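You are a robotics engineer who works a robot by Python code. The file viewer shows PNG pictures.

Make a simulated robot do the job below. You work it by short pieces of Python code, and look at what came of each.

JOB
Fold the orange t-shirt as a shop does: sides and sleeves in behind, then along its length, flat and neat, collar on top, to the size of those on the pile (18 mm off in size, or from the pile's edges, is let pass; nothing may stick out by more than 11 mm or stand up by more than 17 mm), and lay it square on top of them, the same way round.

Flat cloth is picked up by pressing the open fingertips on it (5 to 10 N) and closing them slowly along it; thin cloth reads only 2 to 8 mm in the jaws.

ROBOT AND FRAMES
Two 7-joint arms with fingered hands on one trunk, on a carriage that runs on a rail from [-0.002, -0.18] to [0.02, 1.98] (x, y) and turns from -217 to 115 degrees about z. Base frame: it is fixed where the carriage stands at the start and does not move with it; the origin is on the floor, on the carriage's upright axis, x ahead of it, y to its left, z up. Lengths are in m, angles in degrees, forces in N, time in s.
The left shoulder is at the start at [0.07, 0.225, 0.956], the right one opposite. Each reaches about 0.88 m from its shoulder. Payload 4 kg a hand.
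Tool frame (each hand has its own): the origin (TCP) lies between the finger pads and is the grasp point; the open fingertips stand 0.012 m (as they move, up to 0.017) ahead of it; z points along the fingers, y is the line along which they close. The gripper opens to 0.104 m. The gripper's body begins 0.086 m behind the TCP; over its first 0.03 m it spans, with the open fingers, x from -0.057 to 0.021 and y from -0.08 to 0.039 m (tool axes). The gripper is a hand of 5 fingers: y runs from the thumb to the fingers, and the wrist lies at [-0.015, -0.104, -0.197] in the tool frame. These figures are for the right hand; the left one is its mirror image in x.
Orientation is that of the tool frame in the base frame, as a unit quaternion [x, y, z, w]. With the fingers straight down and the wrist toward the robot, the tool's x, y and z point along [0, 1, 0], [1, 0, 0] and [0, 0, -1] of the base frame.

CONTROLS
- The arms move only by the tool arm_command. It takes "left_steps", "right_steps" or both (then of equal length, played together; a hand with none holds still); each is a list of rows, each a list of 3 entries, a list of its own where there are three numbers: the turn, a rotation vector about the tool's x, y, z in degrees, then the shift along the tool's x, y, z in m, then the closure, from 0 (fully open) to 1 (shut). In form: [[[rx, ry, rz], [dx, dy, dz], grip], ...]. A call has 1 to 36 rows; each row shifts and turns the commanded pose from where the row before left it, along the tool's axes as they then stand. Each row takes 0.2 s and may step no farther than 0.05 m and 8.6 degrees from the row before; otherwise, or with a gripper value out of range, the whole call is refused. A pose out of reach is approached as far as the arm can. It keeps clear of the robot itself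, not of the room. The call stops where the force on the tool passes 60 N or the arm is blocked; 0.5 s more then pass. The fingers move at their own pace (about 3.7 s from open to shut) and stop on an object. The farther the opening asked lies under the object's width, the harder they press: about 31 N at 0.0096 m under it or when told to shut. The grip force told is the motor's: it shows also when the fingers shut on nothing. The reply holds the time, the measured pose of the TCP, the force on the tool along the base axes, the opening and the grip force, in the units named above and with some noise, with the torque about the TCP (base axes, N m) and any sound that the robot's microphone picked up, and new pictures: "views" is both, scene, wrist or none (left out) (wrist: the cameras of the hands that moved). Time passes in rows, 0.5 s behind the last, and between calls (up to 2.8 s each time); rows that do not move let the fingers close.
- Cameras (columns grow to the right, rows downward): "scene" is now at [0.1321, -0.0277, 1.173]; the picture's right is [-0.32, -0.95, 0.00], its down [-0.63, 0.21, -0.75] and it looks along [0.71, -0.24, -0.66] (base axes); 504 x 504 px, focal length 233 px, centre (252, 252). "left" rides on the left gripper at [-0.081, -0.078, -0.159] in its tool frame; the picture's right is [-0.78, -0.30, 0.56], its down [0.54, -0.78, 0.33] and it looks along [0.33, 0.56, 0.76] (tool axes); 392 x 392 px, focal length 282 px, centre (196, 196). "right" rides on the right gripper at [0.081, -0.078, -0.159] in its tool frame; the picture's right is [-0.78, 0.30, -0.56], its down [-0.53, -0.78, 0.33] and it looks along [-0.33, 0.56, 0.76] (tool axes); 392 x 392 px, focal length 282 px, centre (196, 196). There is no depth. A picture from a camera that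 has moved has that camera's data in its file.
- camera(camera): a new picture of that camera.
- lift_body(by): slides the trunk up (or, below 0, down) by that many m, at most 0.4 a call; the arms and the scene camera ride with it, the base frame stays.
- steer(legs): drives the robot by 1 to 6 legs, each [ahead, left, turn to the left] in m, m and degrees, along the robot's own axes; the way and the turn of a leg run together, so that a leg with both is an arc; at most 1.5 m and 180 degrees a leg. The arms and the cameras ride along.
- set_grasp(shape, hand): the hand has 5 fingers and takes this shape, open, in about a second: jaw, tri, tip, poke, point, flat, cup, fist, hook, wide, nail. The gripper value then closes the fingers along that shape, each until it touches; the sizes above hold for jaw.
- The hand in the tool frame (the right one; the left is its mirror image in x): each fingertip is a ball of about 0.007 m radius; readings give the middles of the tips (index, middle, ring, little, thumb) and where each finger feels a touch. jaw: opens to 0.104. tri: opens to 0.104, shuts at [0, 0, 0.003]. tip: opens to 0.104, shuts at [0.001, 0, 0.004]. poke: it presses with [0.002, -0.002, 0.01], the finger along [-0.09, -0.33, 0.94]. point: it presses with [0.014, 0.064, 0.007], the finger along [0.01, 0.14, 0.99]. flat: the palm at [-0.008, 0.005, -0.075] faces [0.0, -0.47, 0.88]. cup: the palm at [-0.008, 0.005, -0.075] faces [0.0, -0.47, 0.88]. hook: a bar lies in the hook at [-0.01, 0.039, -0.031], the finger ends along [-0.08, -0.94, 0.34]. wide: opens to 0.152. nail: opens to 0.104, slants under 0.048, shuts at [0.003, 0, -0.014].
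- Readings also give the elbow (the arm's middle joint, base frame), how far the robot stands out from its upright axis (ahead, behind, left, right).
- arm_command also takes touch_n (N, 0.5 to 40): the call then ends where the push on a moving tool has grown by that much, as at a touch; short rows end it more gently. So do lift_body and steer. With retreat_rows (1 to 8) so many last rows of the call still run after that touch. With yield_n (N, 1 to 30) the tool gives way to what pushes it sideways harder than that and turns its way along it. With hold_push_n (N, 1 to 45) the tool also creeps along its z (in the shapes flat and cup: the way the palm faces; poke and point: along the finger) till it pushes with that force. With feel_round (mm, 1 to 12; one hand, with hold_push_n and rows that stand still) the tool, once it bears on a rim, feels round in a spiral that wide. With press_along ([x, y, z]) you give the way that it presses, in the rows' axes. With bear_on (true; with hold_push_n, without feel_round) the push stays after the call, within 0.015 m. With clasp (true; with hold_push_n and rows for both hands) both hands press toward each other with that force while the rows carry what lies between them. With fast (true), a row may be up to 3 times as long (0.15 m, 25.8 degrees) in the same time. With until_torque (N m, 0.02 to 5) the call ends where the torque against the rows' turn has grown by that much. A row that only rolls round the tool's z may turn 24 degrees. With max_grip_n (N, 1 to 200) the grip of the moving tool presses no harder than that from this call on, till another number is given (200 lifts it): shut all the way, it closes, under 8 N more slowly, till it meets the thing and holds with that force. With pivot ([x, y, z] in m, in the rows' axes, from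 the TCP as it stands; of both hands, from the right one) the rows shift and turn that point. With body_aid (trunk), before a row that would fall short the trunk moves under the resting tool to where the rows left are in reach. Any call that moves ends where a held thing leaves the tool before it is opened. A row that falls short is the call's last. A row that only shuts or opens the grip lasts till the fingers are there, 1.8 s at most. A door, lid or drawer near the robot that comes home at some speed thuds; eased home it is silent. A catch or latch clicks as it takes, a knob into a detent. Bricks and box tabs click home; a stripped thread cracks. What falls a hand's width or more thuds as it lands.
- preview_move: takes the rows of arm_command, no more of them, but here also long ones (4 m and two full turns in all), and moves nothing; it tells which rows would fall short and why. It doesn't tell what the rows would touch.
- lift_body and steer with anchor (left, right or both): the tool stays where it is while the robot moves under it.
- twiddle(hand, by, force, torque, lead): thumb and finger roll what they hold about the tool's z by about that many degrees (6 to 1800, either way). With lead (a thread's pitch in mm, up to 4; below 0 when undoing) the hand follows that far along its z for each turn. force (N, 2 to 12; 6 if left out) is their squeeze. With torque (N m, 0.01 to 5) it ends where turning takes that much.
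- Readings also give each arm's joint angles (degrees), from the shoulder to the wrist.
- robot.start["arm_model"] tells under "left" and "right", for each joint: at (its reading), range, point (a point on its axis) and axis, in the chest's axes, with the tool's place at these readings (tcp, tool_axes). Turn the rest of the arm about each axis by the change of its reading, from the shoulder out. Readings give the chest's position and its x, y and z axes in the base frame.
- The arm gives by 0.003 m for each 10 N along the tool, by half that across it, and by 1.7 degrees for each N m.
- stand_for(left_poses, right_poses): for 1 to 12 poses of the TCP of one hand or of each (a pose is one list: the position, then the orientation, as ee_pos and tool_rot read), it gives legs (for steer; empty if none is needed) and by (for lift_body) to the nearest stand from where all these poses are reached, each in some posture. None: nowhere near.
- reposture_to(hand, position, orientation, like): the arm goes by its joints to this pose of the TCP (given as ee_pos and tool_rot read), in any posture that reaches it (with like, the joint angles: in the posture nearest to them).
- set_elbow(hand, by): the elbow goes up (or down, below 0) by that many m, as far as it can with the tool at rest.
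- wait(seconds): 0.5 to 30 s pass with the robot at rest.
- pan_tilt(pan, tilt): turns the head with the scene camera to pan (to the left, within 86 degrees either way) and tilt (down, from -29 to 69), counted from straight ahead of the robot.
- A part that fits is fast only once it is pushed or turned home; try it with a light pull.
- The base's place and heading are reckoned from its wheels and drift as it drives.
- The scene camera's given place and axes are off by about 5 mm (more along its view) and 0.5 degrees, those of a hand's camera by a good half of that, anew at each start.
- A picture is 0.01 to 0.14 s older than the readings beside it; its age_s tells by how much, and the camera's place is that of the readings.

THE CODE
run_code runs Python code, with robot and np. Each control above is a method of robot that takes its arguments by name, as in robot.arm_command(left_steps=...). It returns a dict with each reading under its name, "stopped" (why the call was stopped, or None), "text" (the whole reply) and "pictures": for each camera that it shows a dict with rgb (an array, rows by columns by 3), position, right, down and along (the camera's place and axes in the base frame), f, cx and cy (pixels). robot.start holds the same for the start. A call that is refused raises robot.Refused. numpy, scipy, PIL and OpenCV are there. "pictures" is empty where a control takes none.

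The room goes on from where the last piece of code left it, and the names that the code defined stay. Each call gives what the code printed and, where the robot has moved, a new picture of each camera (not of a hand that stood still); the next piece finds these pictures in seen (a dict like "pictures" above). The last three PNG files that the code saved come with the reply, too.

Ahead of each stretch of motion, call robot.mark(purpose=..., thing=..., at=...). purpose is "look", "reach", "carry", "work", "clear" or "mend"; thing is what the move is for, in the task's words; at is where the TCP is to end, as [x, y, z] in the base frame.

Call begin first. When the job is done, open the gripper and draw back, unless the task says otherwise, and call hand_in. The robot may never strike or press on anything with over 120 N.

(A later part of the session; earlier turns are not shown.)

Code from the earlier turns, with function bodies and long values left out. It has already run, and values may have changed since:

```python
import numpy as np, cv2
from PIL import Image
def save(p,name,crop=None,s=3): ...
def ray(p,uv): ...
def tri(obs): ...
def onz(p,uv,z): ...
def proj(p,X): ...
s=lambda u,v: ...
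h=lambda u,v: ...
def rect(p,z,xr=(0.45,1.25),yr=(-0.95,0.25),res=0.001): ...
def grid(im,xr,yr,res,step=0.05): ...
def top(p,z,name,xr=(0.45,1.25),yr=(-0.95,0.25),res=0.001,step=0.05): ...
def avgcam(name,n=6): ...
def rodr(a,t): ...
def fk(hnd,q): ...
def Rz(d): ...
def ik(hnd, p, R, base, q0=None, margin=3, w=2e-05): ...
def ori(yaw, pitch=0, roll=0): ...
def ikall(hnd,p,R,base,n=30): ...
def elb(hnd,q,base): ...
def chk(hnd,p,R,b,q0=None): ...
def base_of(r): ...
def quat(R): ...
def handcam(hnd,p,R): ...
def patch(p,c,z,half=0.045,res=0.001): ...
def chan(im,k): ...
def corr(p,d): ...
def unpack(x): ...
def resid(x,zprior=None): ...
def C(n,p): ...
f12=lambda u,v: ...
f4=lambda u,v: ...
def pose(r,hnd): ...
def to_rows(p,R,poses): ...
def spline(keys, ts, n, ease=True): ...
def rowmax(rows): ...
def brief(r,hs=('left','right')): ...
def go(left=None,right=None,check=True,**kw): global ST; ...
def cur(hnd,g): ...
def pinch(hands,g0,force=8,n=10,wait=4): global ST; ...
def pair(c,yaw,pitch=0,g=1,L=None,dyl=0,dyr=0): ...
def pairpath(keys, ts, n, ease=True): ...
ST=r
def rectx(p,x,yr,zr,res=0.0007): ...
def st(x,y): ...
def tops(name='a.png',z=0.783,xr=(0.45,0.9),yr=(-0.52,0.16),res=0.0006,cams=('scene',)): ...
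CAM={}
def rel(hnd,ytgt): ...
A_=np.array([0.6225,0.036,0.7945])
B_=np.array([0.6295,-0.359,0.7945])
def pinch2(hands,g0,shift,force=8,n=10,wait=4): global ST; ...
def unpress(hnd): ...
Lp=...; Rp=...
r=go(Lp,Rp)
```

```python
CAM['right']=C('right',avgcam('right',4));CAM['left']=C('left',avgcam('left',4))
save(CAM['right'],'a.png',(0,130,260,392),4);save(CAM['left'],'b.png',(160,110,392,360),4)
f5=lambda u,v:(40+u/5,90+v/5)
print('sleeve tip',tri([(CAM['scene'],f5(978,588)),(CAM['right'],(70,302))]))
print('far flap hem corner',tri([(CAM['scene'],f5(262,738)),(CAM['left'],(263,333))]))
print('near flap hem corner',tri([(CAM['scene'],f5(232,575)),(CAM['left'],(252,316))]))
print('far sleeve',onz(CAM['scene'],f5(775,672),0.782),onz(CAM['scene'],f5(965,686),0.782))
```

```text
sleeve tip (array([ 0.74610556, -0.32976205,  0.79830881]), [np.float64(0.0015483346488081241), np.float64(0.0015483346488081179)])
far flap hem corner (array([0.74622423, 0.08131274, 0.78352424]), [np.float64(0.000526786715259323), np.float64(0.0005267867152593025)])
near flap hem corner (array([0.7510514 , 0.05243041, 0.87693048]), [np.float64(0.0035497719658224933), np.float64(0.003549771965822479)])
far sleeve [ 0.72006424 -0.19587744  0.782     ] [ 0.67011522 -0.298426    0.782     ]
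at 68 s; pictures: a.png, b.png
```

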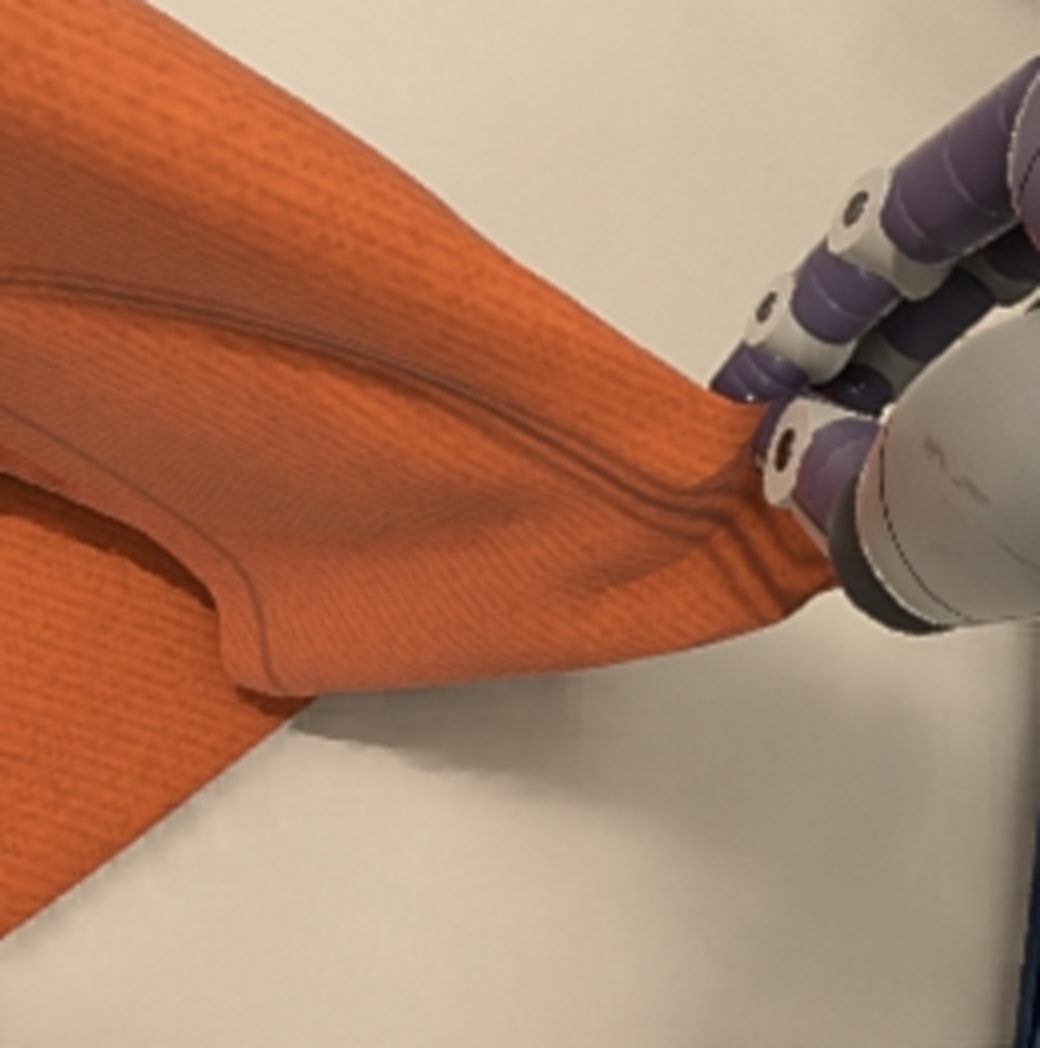

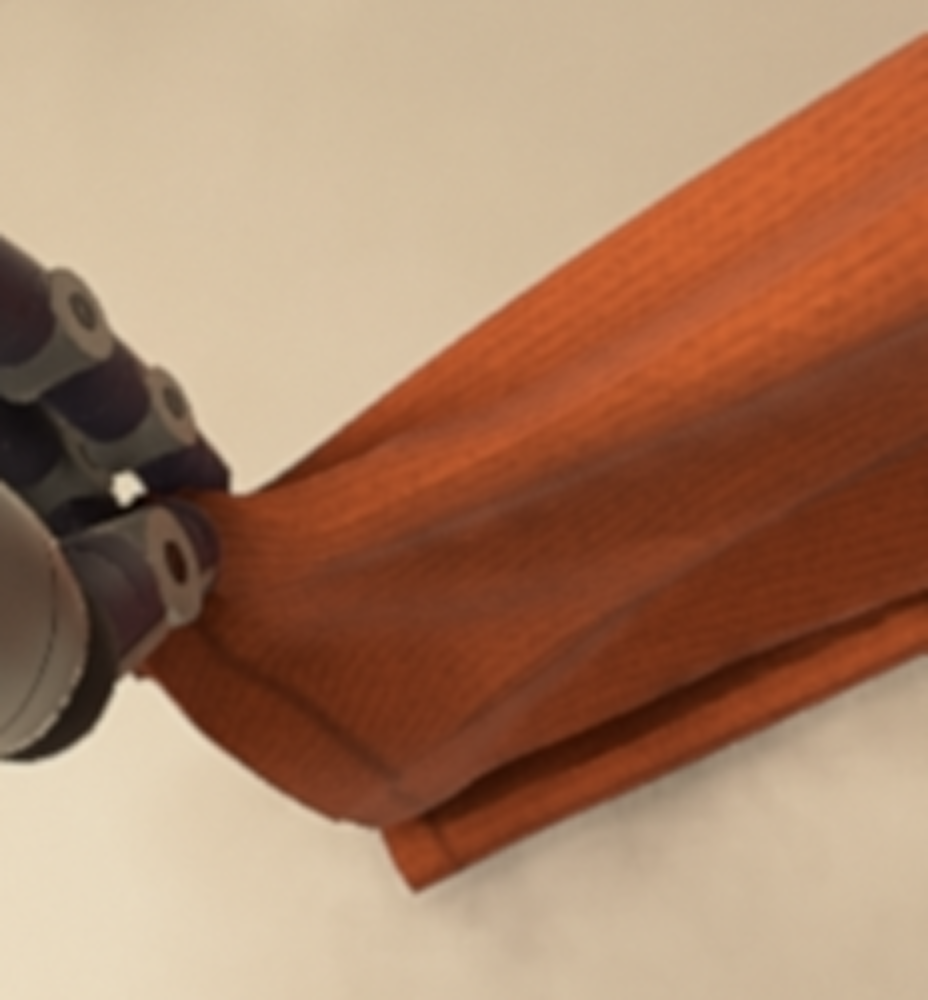

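```python
LEN=0.404
Lp,Rp=pairpath([[0.7936,-0.1618,0.9457,1,0],[0.825,-0.161,0.951,1,25]],[0,1],6)
robot.mark(purpose="work",thing="orange t-shirt",at=Rp[-1][0].round(3).tolist())
r=go(Lp,Rp);brief(r)
for n in ('scene','left','right'): CAM[n]=C(n,avgcam(n,3))
save(CAM['scene'],'a.png',(40,90,320,280),5);save(CAM['right'],'b.png',(0,130,260,392),4);save(CAM['left'],'c.png',(160,130,392,392),4)
```

```text
t 69.9 stopped: None base [0.0, -0.1525, 0.4] 0.9557
left [0.8216 0.0409 0.9513] yaw 0.7 z [ 0.424  0.007 -0.906] F [0.0, -1.4, -0.4] T [0.01, -0.02, 0.07] w 0.0003 gf 31.0 q [111.3, 25.9, -107.7, 60.6, -113.1, 43.8, -128.9]
    tips [[-0.0076, 0.0117, 0.0055], [0.0109, 0.0056, 0.0032], [0.0266, 0.0022, -0.0001], [0.0422, 0.0044, -0.0116], [-0.002, 0.0009, -0.0002]]
right [ 0.8289 -0.3626  0.9512] yaw 0.9 z [ 0.416  0.007 -0.909] F [0.3, 1.0, -0.4] T [0.0, 0.03, 0.01] w 0.0021 gf 31.2 q [102.2, 28.7, -88.9, 58.0, 60.7, -49.0, 39.6]
    tips [[0.005, 0.0072, 0.0025], [-0.0119, 0.0112, 0.0034], [-0.0284, 0.0034, -0.0004], [-0.0436, 0.0045, -0.0124], [-0.0031, 0.0031, -0.0004]]
at 70 s; pictures: scene, right, left, a.png, b.png, c.png
```

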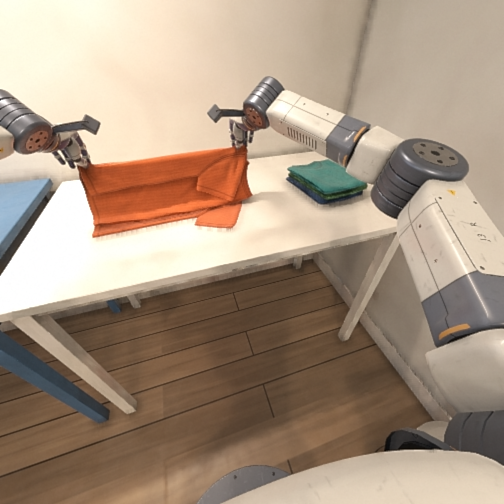

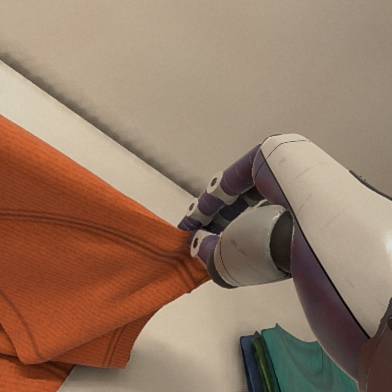

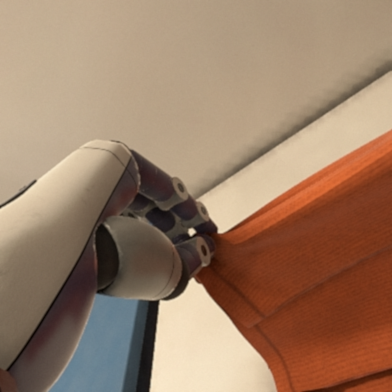

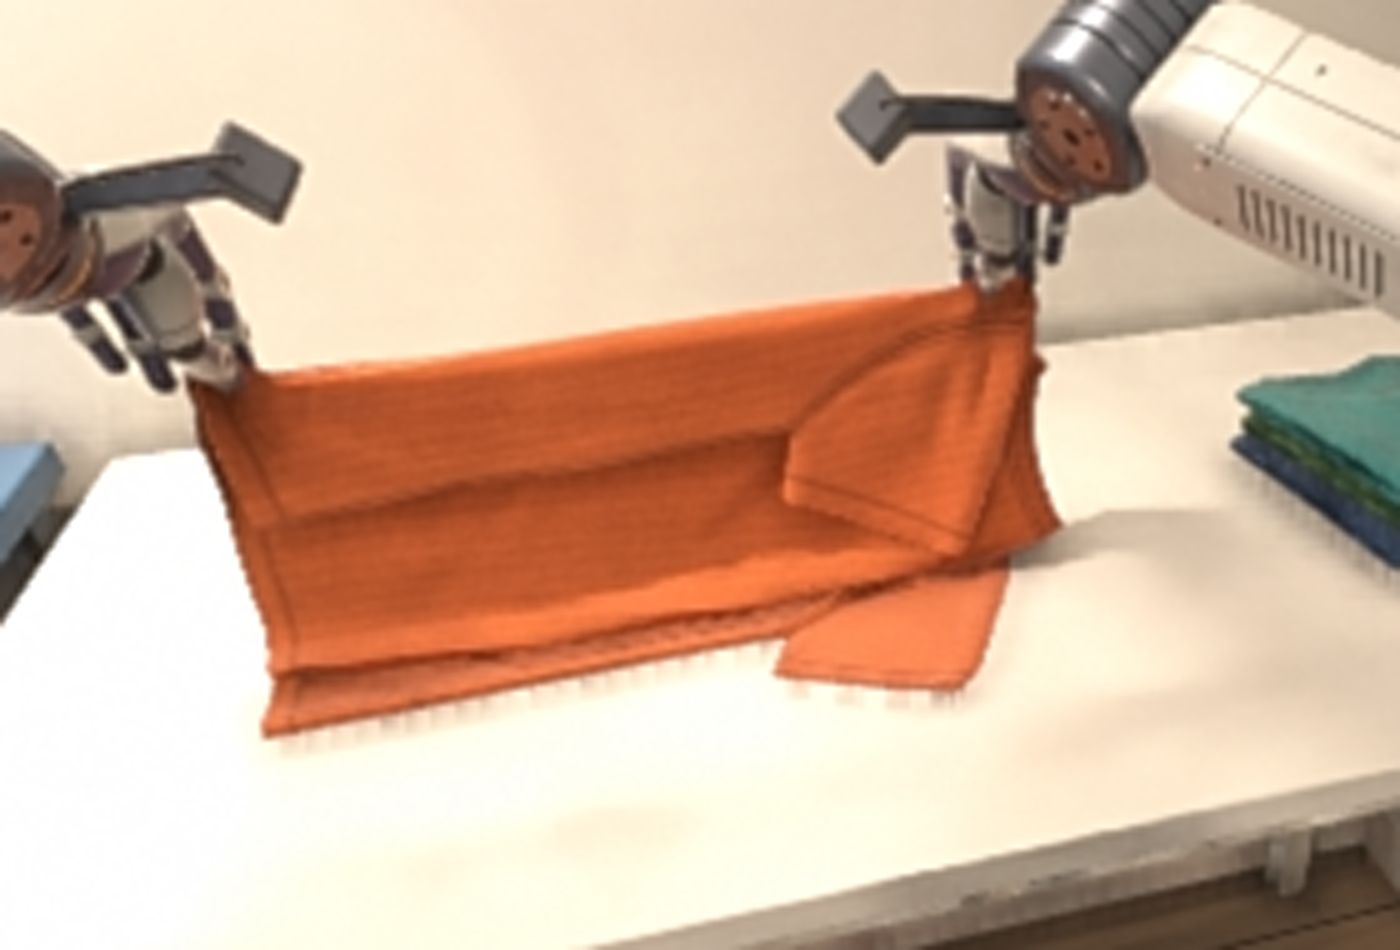

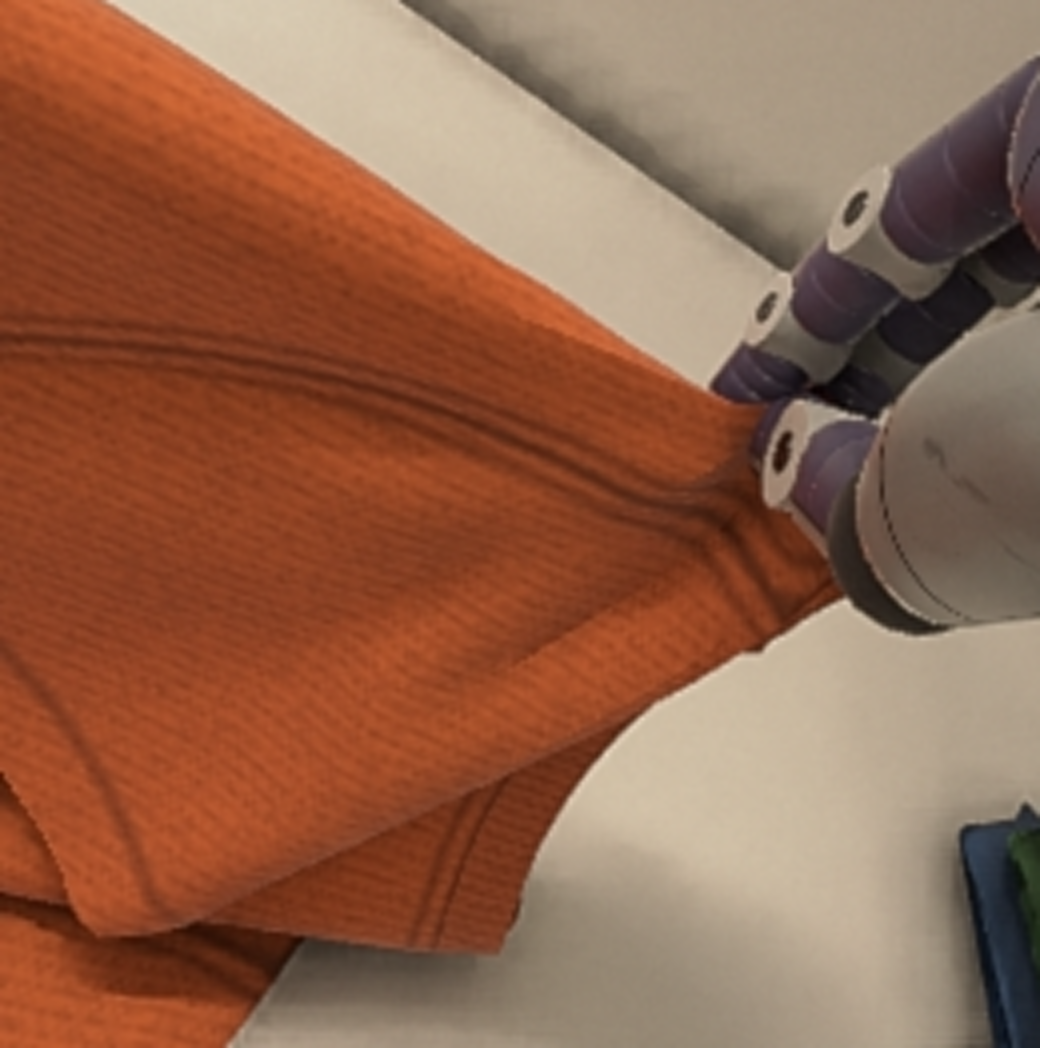

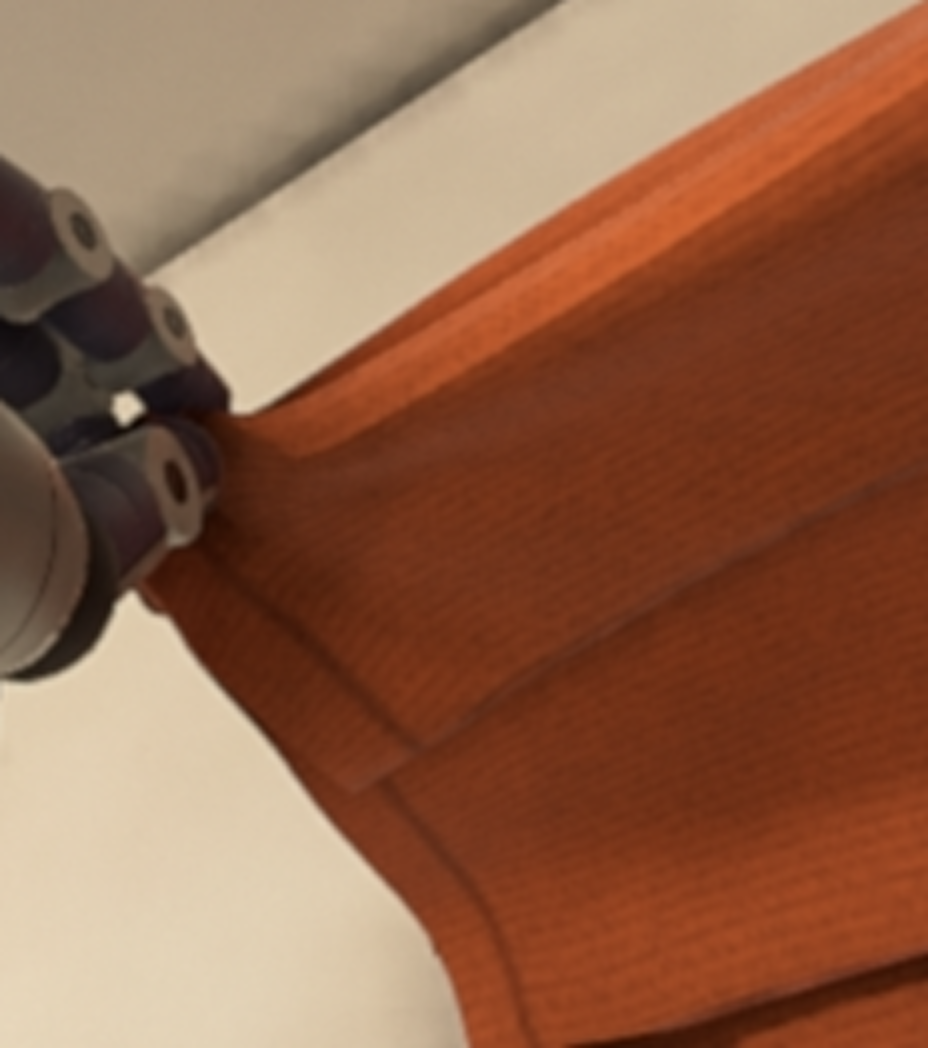

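```python
Lp,Rp=pairpath([[0.8252,-0.1609,0.9512,1,25],[0.792,-0.161,0.937,1,28],[0.747,-0.161,0.909,1,32],[0.703,-0.161,0.868,1,35],[0.667,-0.161,0.829,1,35],[0.644,-0.161,0.802,1,32]],[0,0.18,0.4,0.62,0.82,1],22)
robot.mark(purpose="work",thing="orange t-shirt",at=Rp[-1][0].round(3).tolist())
r=go(Lp,Rp);brief(r)
tops(cams=('scene','left','right'),z=0.788)
```

```text
t 75.8 stopped: None base [0.0, -0.1525, 0.4] 0.9548
left [0.6407 0.0406 0.8019] yaw 1.2 z [ 0.531  0.013 -0.847] F [-0.1, -1.1, 0.2] T [-0.03, -0.02, 0.05] w 0.0003 gf 31.1 q [103.2, 49.5, -113.6, 116.4, -162.6, 62.3, -82.6]
    tips [[-0.0076, 0.0117, 0.0055], [0.0109, 0.0056, 0.0032], [0.0266, 0.0022, -0.0001], [0.0422, 0.0044, -0.0116], [-0.002, 0.0009, -0.0002]]
right [ 0.6481 -0.3627  0.8006] yaw 1.2 z [ 0.534  0.012 -0.845] F [0.4, 0.8, 0.5] T [0.0, 0.07, 0.02] w 0.0021 gf 31.3 q [86.5, 56.1, -93.6, 115.3, 16.7, -58.9, 83.3]
    tips [[0.005, 0.0072, 0.0025], [-0.0119, 0.0109, 0.0046], [-0.0284, 0.0034, -0.0004], [-0.0436, 0.0045, -0.0124], [-0.0027, 0.0019, -0.0011]]
at 77 s; pictures: scene, right, left, a.png, b.png, c.png
```

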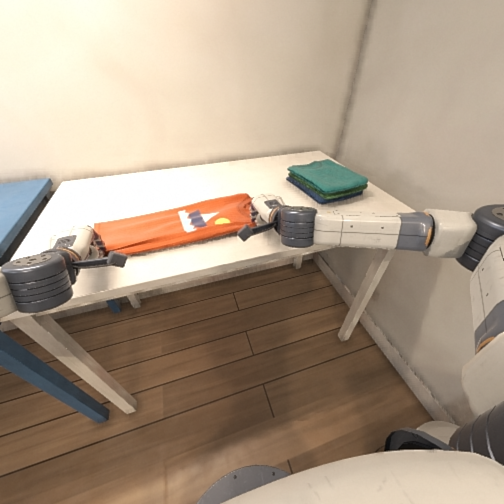

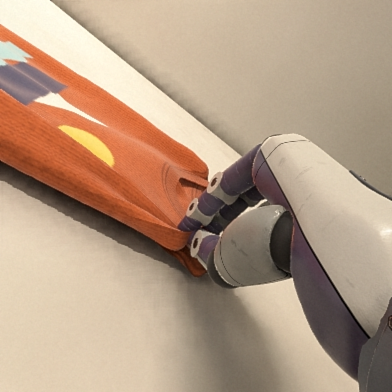

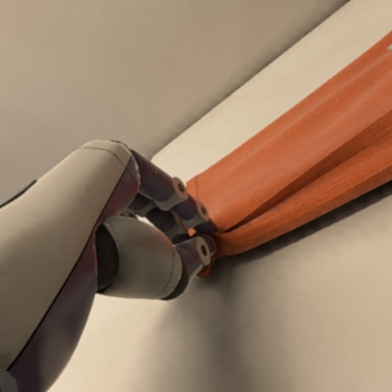

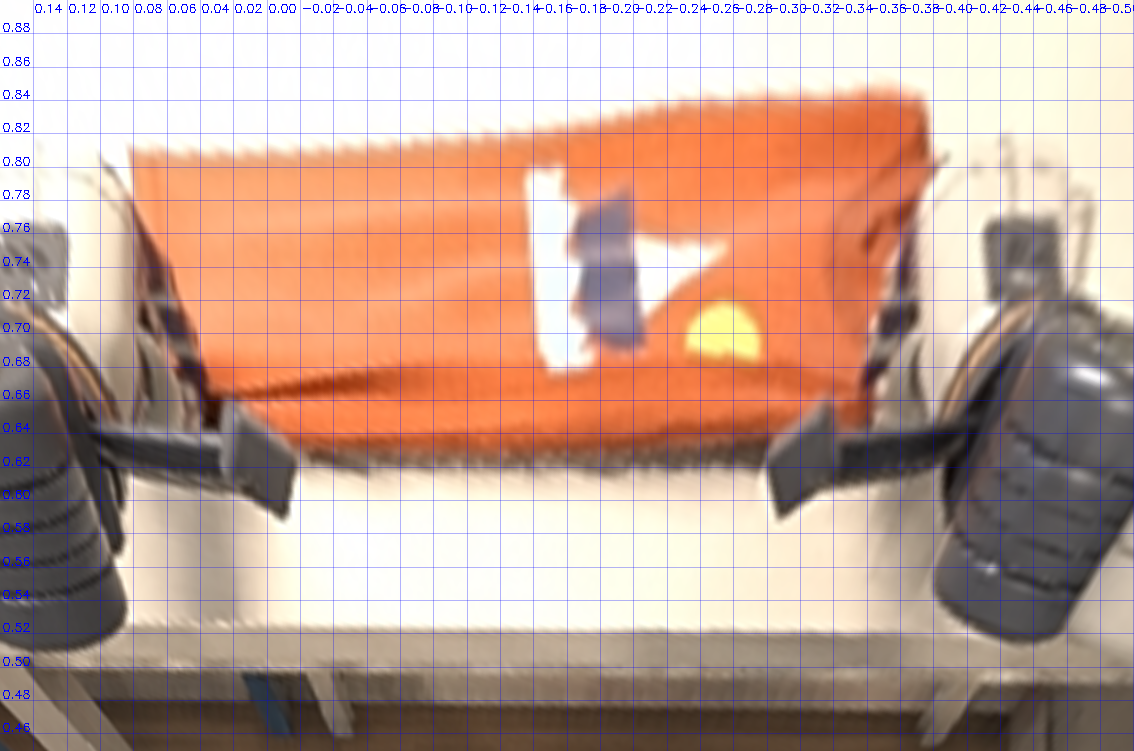

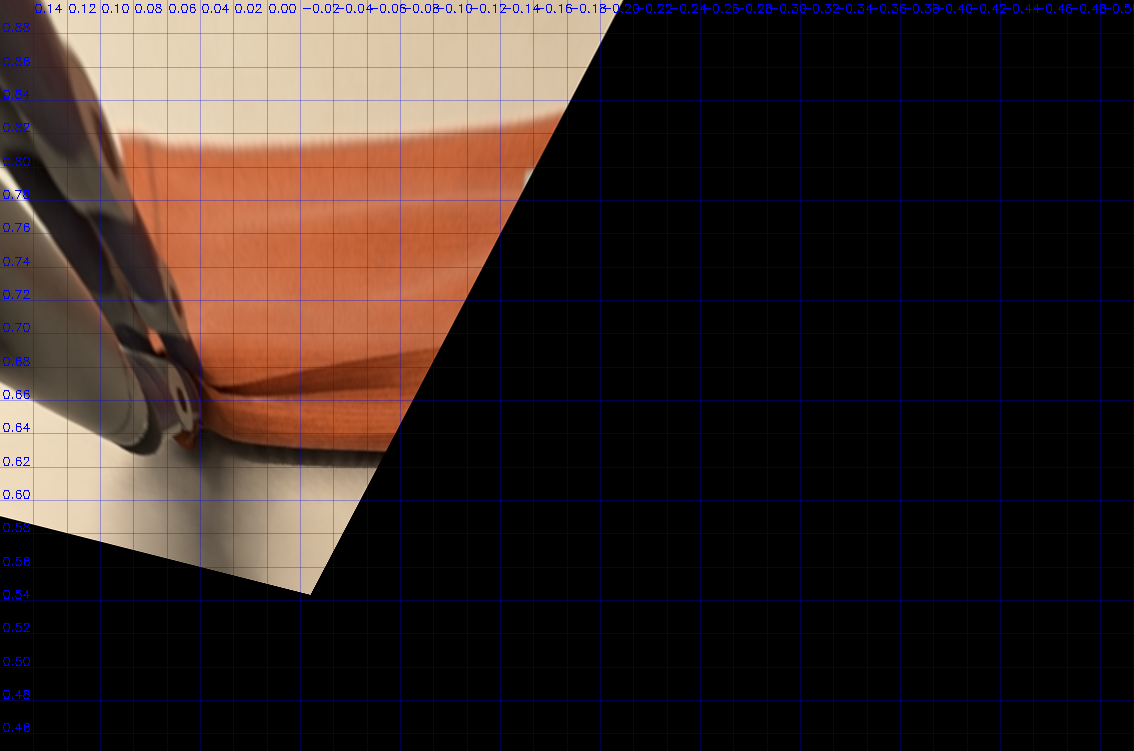

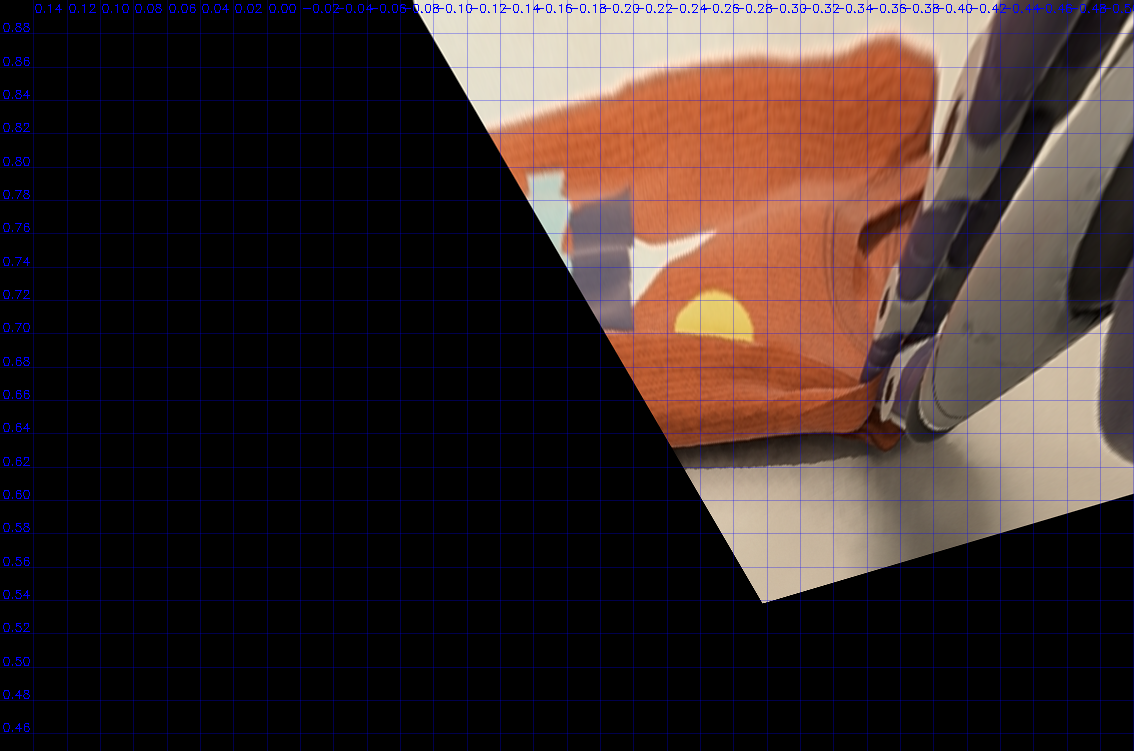

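```python
save(CAM['scene'],'a.png',(70,180,290,270),7);save(CAM['right'],'b.png',(0,20,260,300),4);save(CAM['left'],'c.png',(160,20,392,300),4)
```

```text
at 77 s; pictures: a.png, b.png, c.png
```

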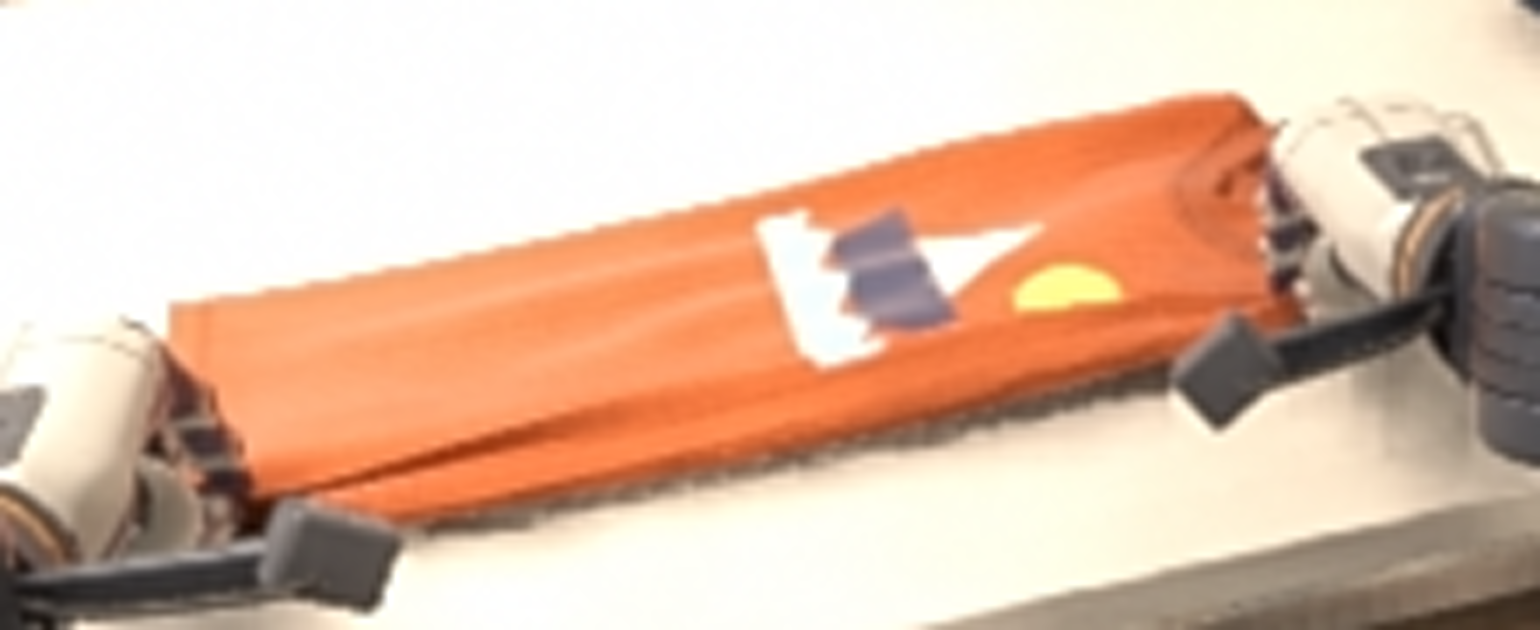

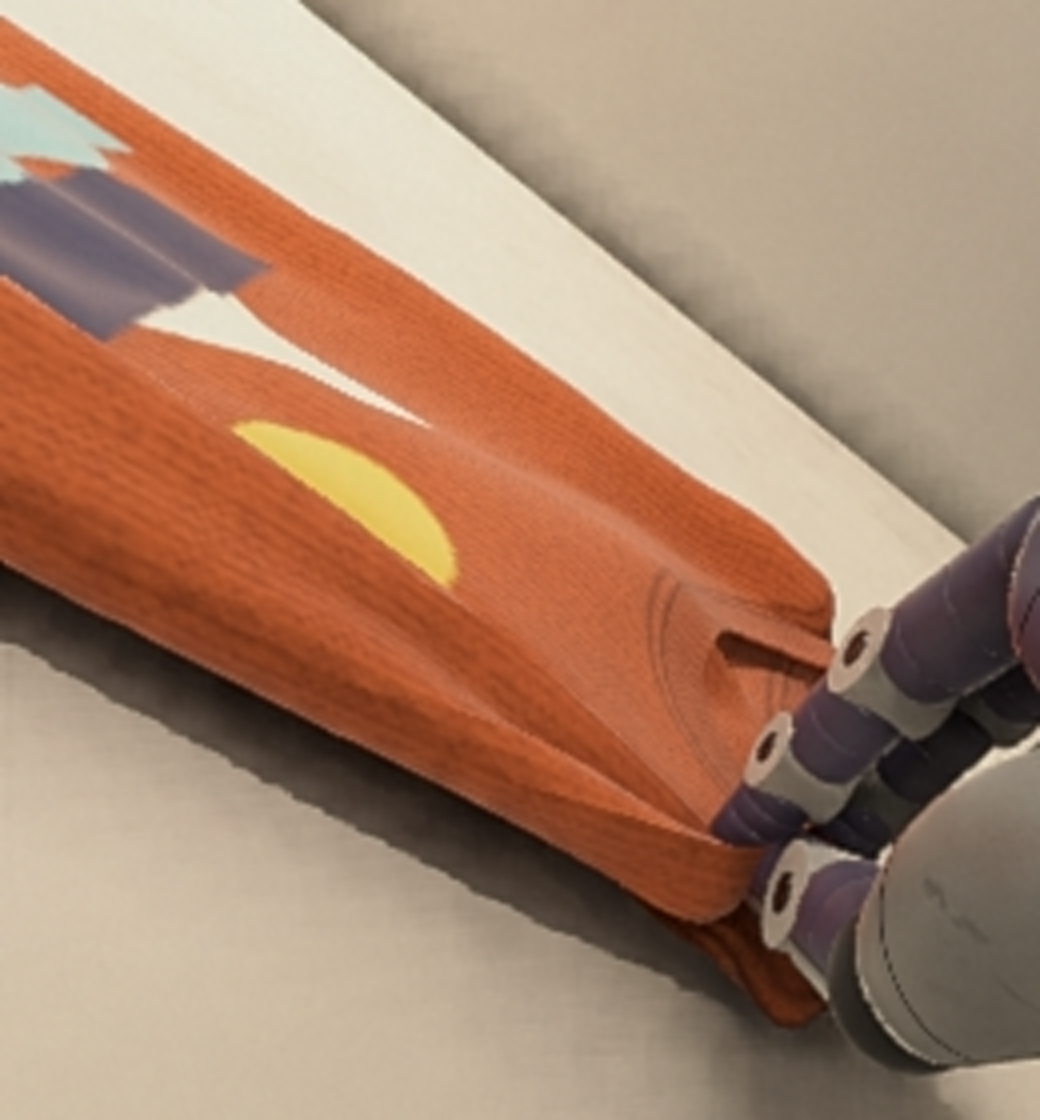

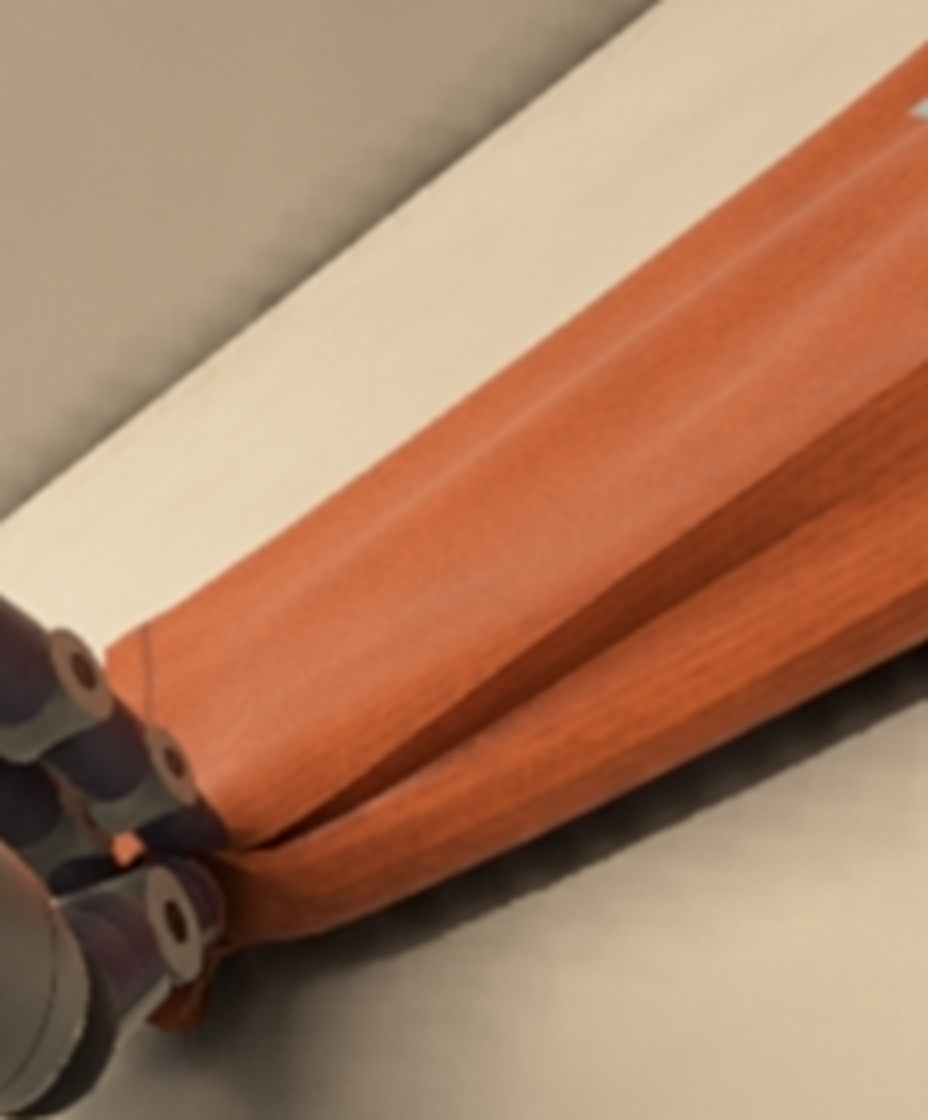

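```python
LEN=0.402
Lp,Rp=pairpath([[0.6444,-0.161,0.8013,1.1,32],[0.628,-0.161,0.800,1.1,18]],[0,1],6)
robot.mark(purpose="work",thing="orange t-shirt",at=Rp[-1][0].round(3).tolist())
r=go(Lp,Rp);brief(r)
tops(cams=('scene',),z=0.788)
for n in ('left','right'): CAM[n]=C(n,avgcam(n,3))
save(CAM['right'],'b.png',(0,20,260,300),4);save(CAM['left'],'c.png',(160,20,392,300),4)
```

```text
t 78.4 stopped: None base [0.0, -0.1525, 0.4] 0.9548
left [0.6241 0.0403 0.8002] yaw 0.9 z [ 0.306  0.004 -0.952] F [0.2, -1.0, -0.2] T [-0.01, -0.07, 0.04] w 0.0 gf 31.4 q [109.1, 48.5, -113.4, 113.3, -138.4, 59.6, -95.4]
    tips [[-0.0076, 0.0117, 0.0055], [0.0109, 0.0056, 0.0032], [0.0266, 0.0022, -0.0001], [0.0422, 0.0044, -0.0116], [-0.002, 0.0009, -0.0002]]
right [ 0.6319 -0.3618  0.8001] yaw 1.2 z [ 0.307  0.006 -0.952] F [0.7, 0.5, 0.1] T [0.02, 0.04, 0.02] w 0.0021 gf 30.9 q [92.6, 54.3, -93.1, 112.1, 40.5, -62.5, 70.6]
    tips [[0.005, 0.0072, 0.0025], [-0.0119, 0.0109, 0.0046], [-0.0284, 0.0034, -0.0004], [-0.0436, 0.0045, -0.0124], [-0.0032, 0.0029, -0.0007]]
at 79 s; pictures: scene, right, left, a.png, b.png, c.png
```

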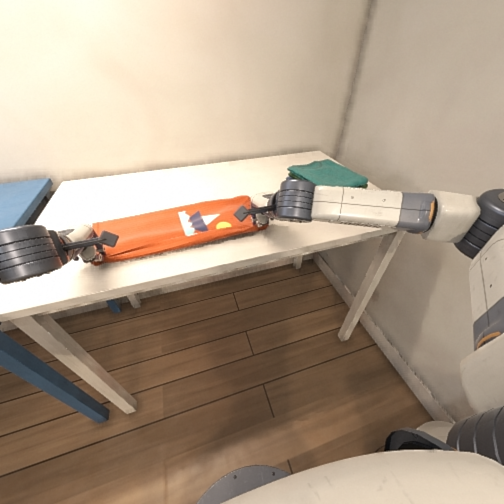

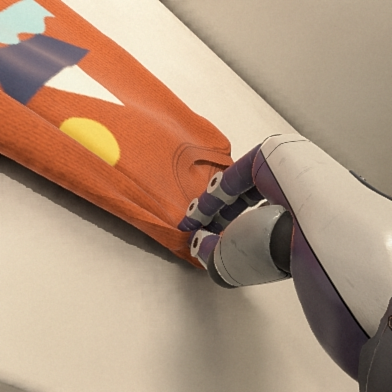

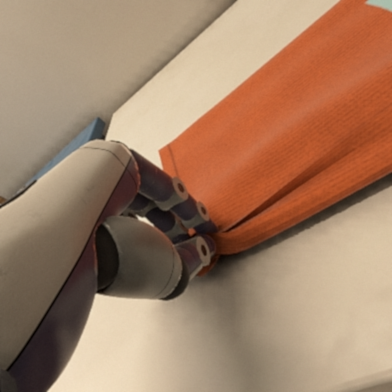

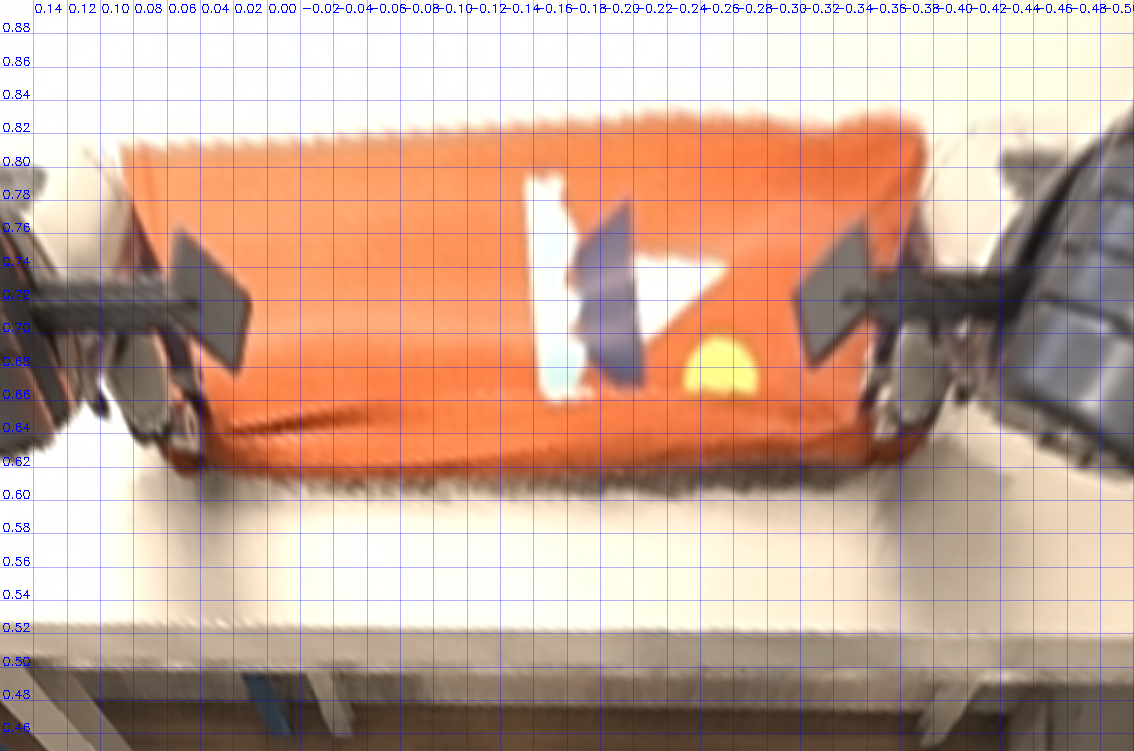

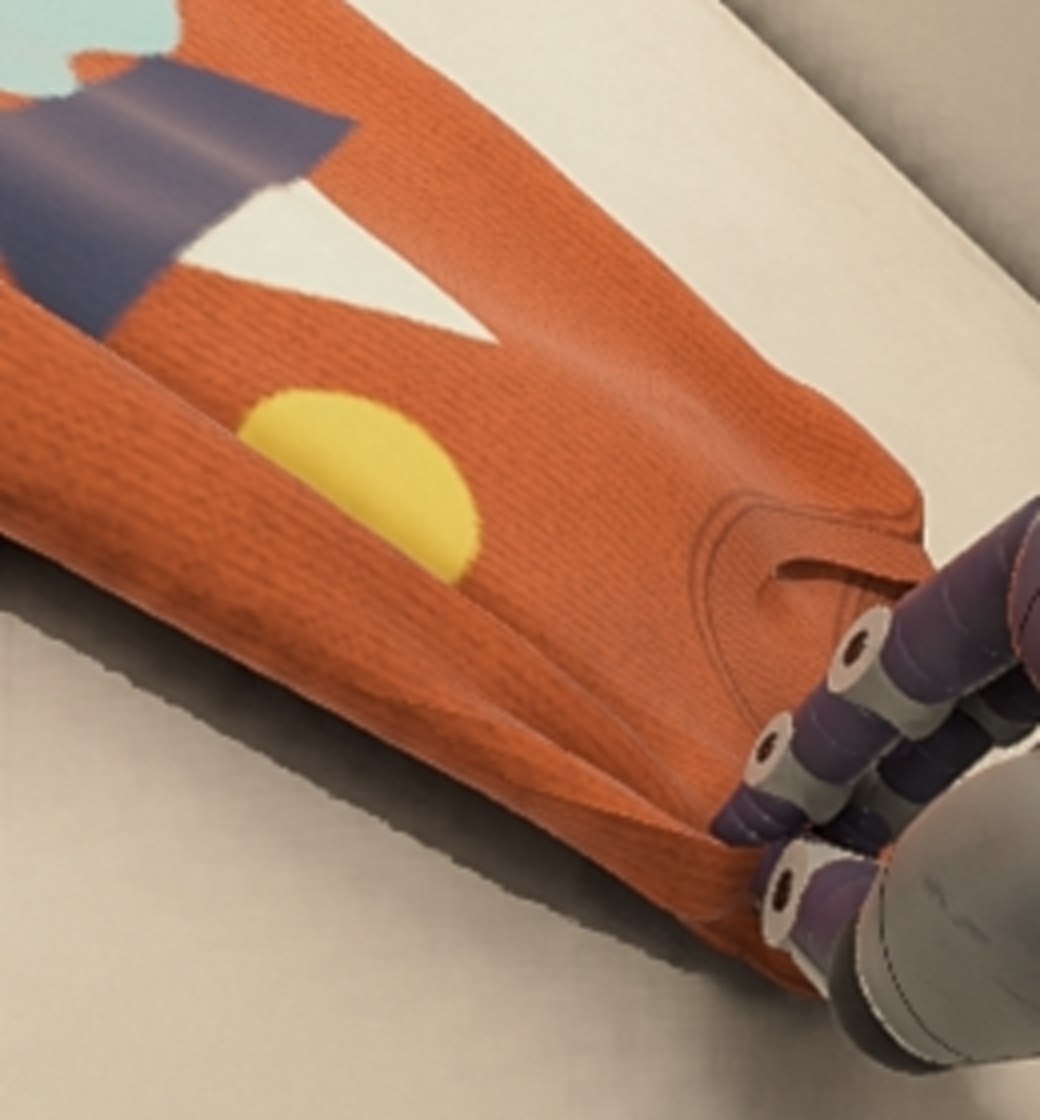

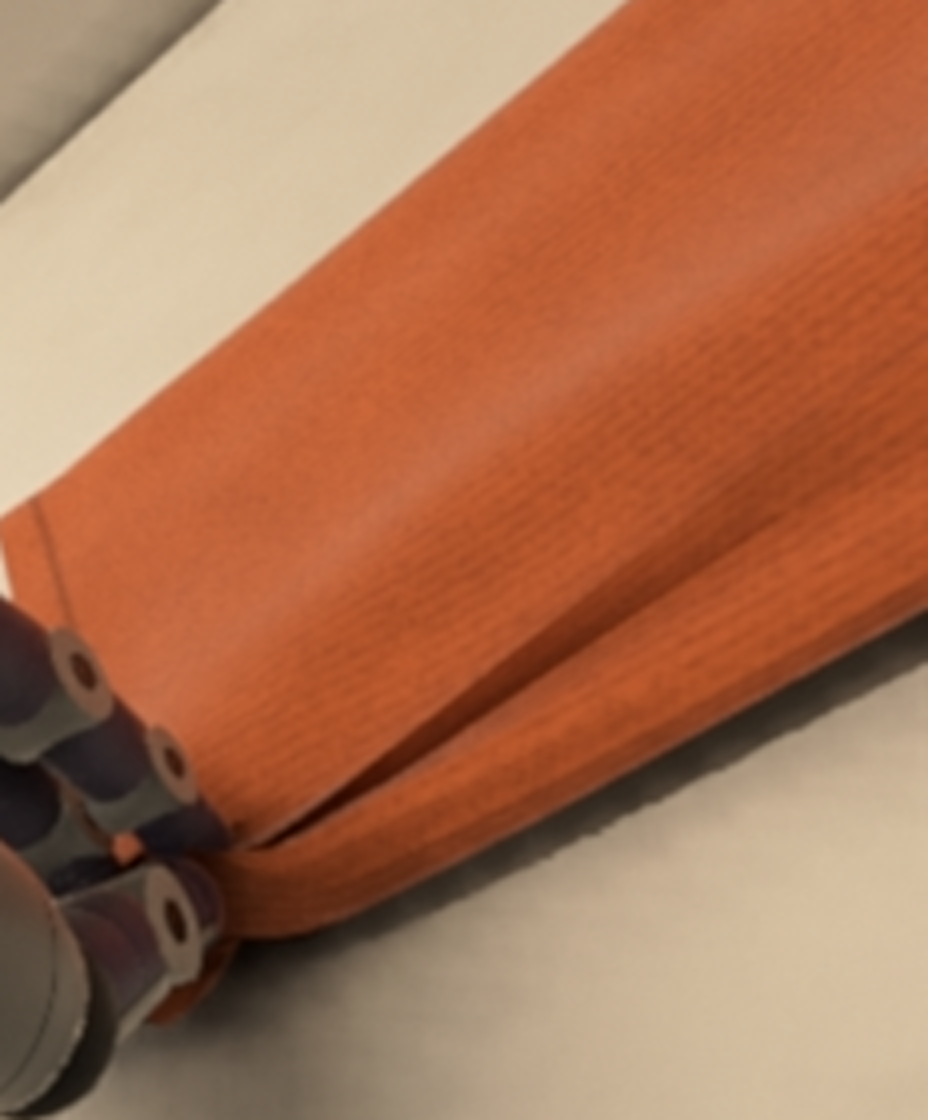

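```python
robot.mark(purpose="clear",thing="orange t-shirt",at=[0.60,-0.37,0.93])
def rel2(hnd,end):
    p,R=pose(ST,hnd);out=[]
    for i,g in enumerate([0.94,0.88,0.82,0.76,0.70]): out.append((p+[-0.0028*(i+1),0,0.0008*i],ori(1,18-1.5*i),g))
    out+=spline([out[-1],(p+[-0.022,0,0.04],ori(1,8),0.6),(np.array(end),ori(0),0.6)],[0,0.4,1],8)
    return out
r=go(rel2('left',[0.60,0.05,0.93]),rel2('right',[0.60,-0.37,0.93]));brief(r)
tops(cams=('scene','left','right'),z=0.788)
```

```text
t 82.3 stopped: None base [0.0, -0.1525, 0.4] 0.9555
left [0.5993 0.0503 0.9298] yaw -0.2 z [ 0.     0.003 -1.   ] F [-0.1, 0.0, -0.3] T [-0.02, -0.04, 0.01] w 0.0414 gf 0.1 q [123.4, 45.2, -105.7, 98.8, -95.4, 72.2, -125.6]
    tips [[-0.0068, 0.0271, 0.0045], [0.0111, 0.0277, 0.0041], [0.028, 0.0273, 0.0001], [0.0418, 0.0306, -0.0121], [0.0001, -0.0293, 0.003]]
right [ 0.5994 -0.3702  0.9301] yaw 0.1 z [ 0.004 -0.001 -1.   ] F [0.4, 0.0, -0.3] T [0.0, 0.03, 0.01] w 0.0399 gf 0.1 q [109.1, 49.0, -86.1, 99.5, 76.5, -82.5, 51.1]
    tips [[0.0065, 0.0278, 0.0038], [-0.0117, 0.0276, 0.0044], [-0.0283, 0.0285, 0.0], [-0.0433, 0.0295, -0.0117], [-0.0004, -0.0288, 0.0027]]
at 82 s; pictures: scene, right, left, a.png, b.png, c.png
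```

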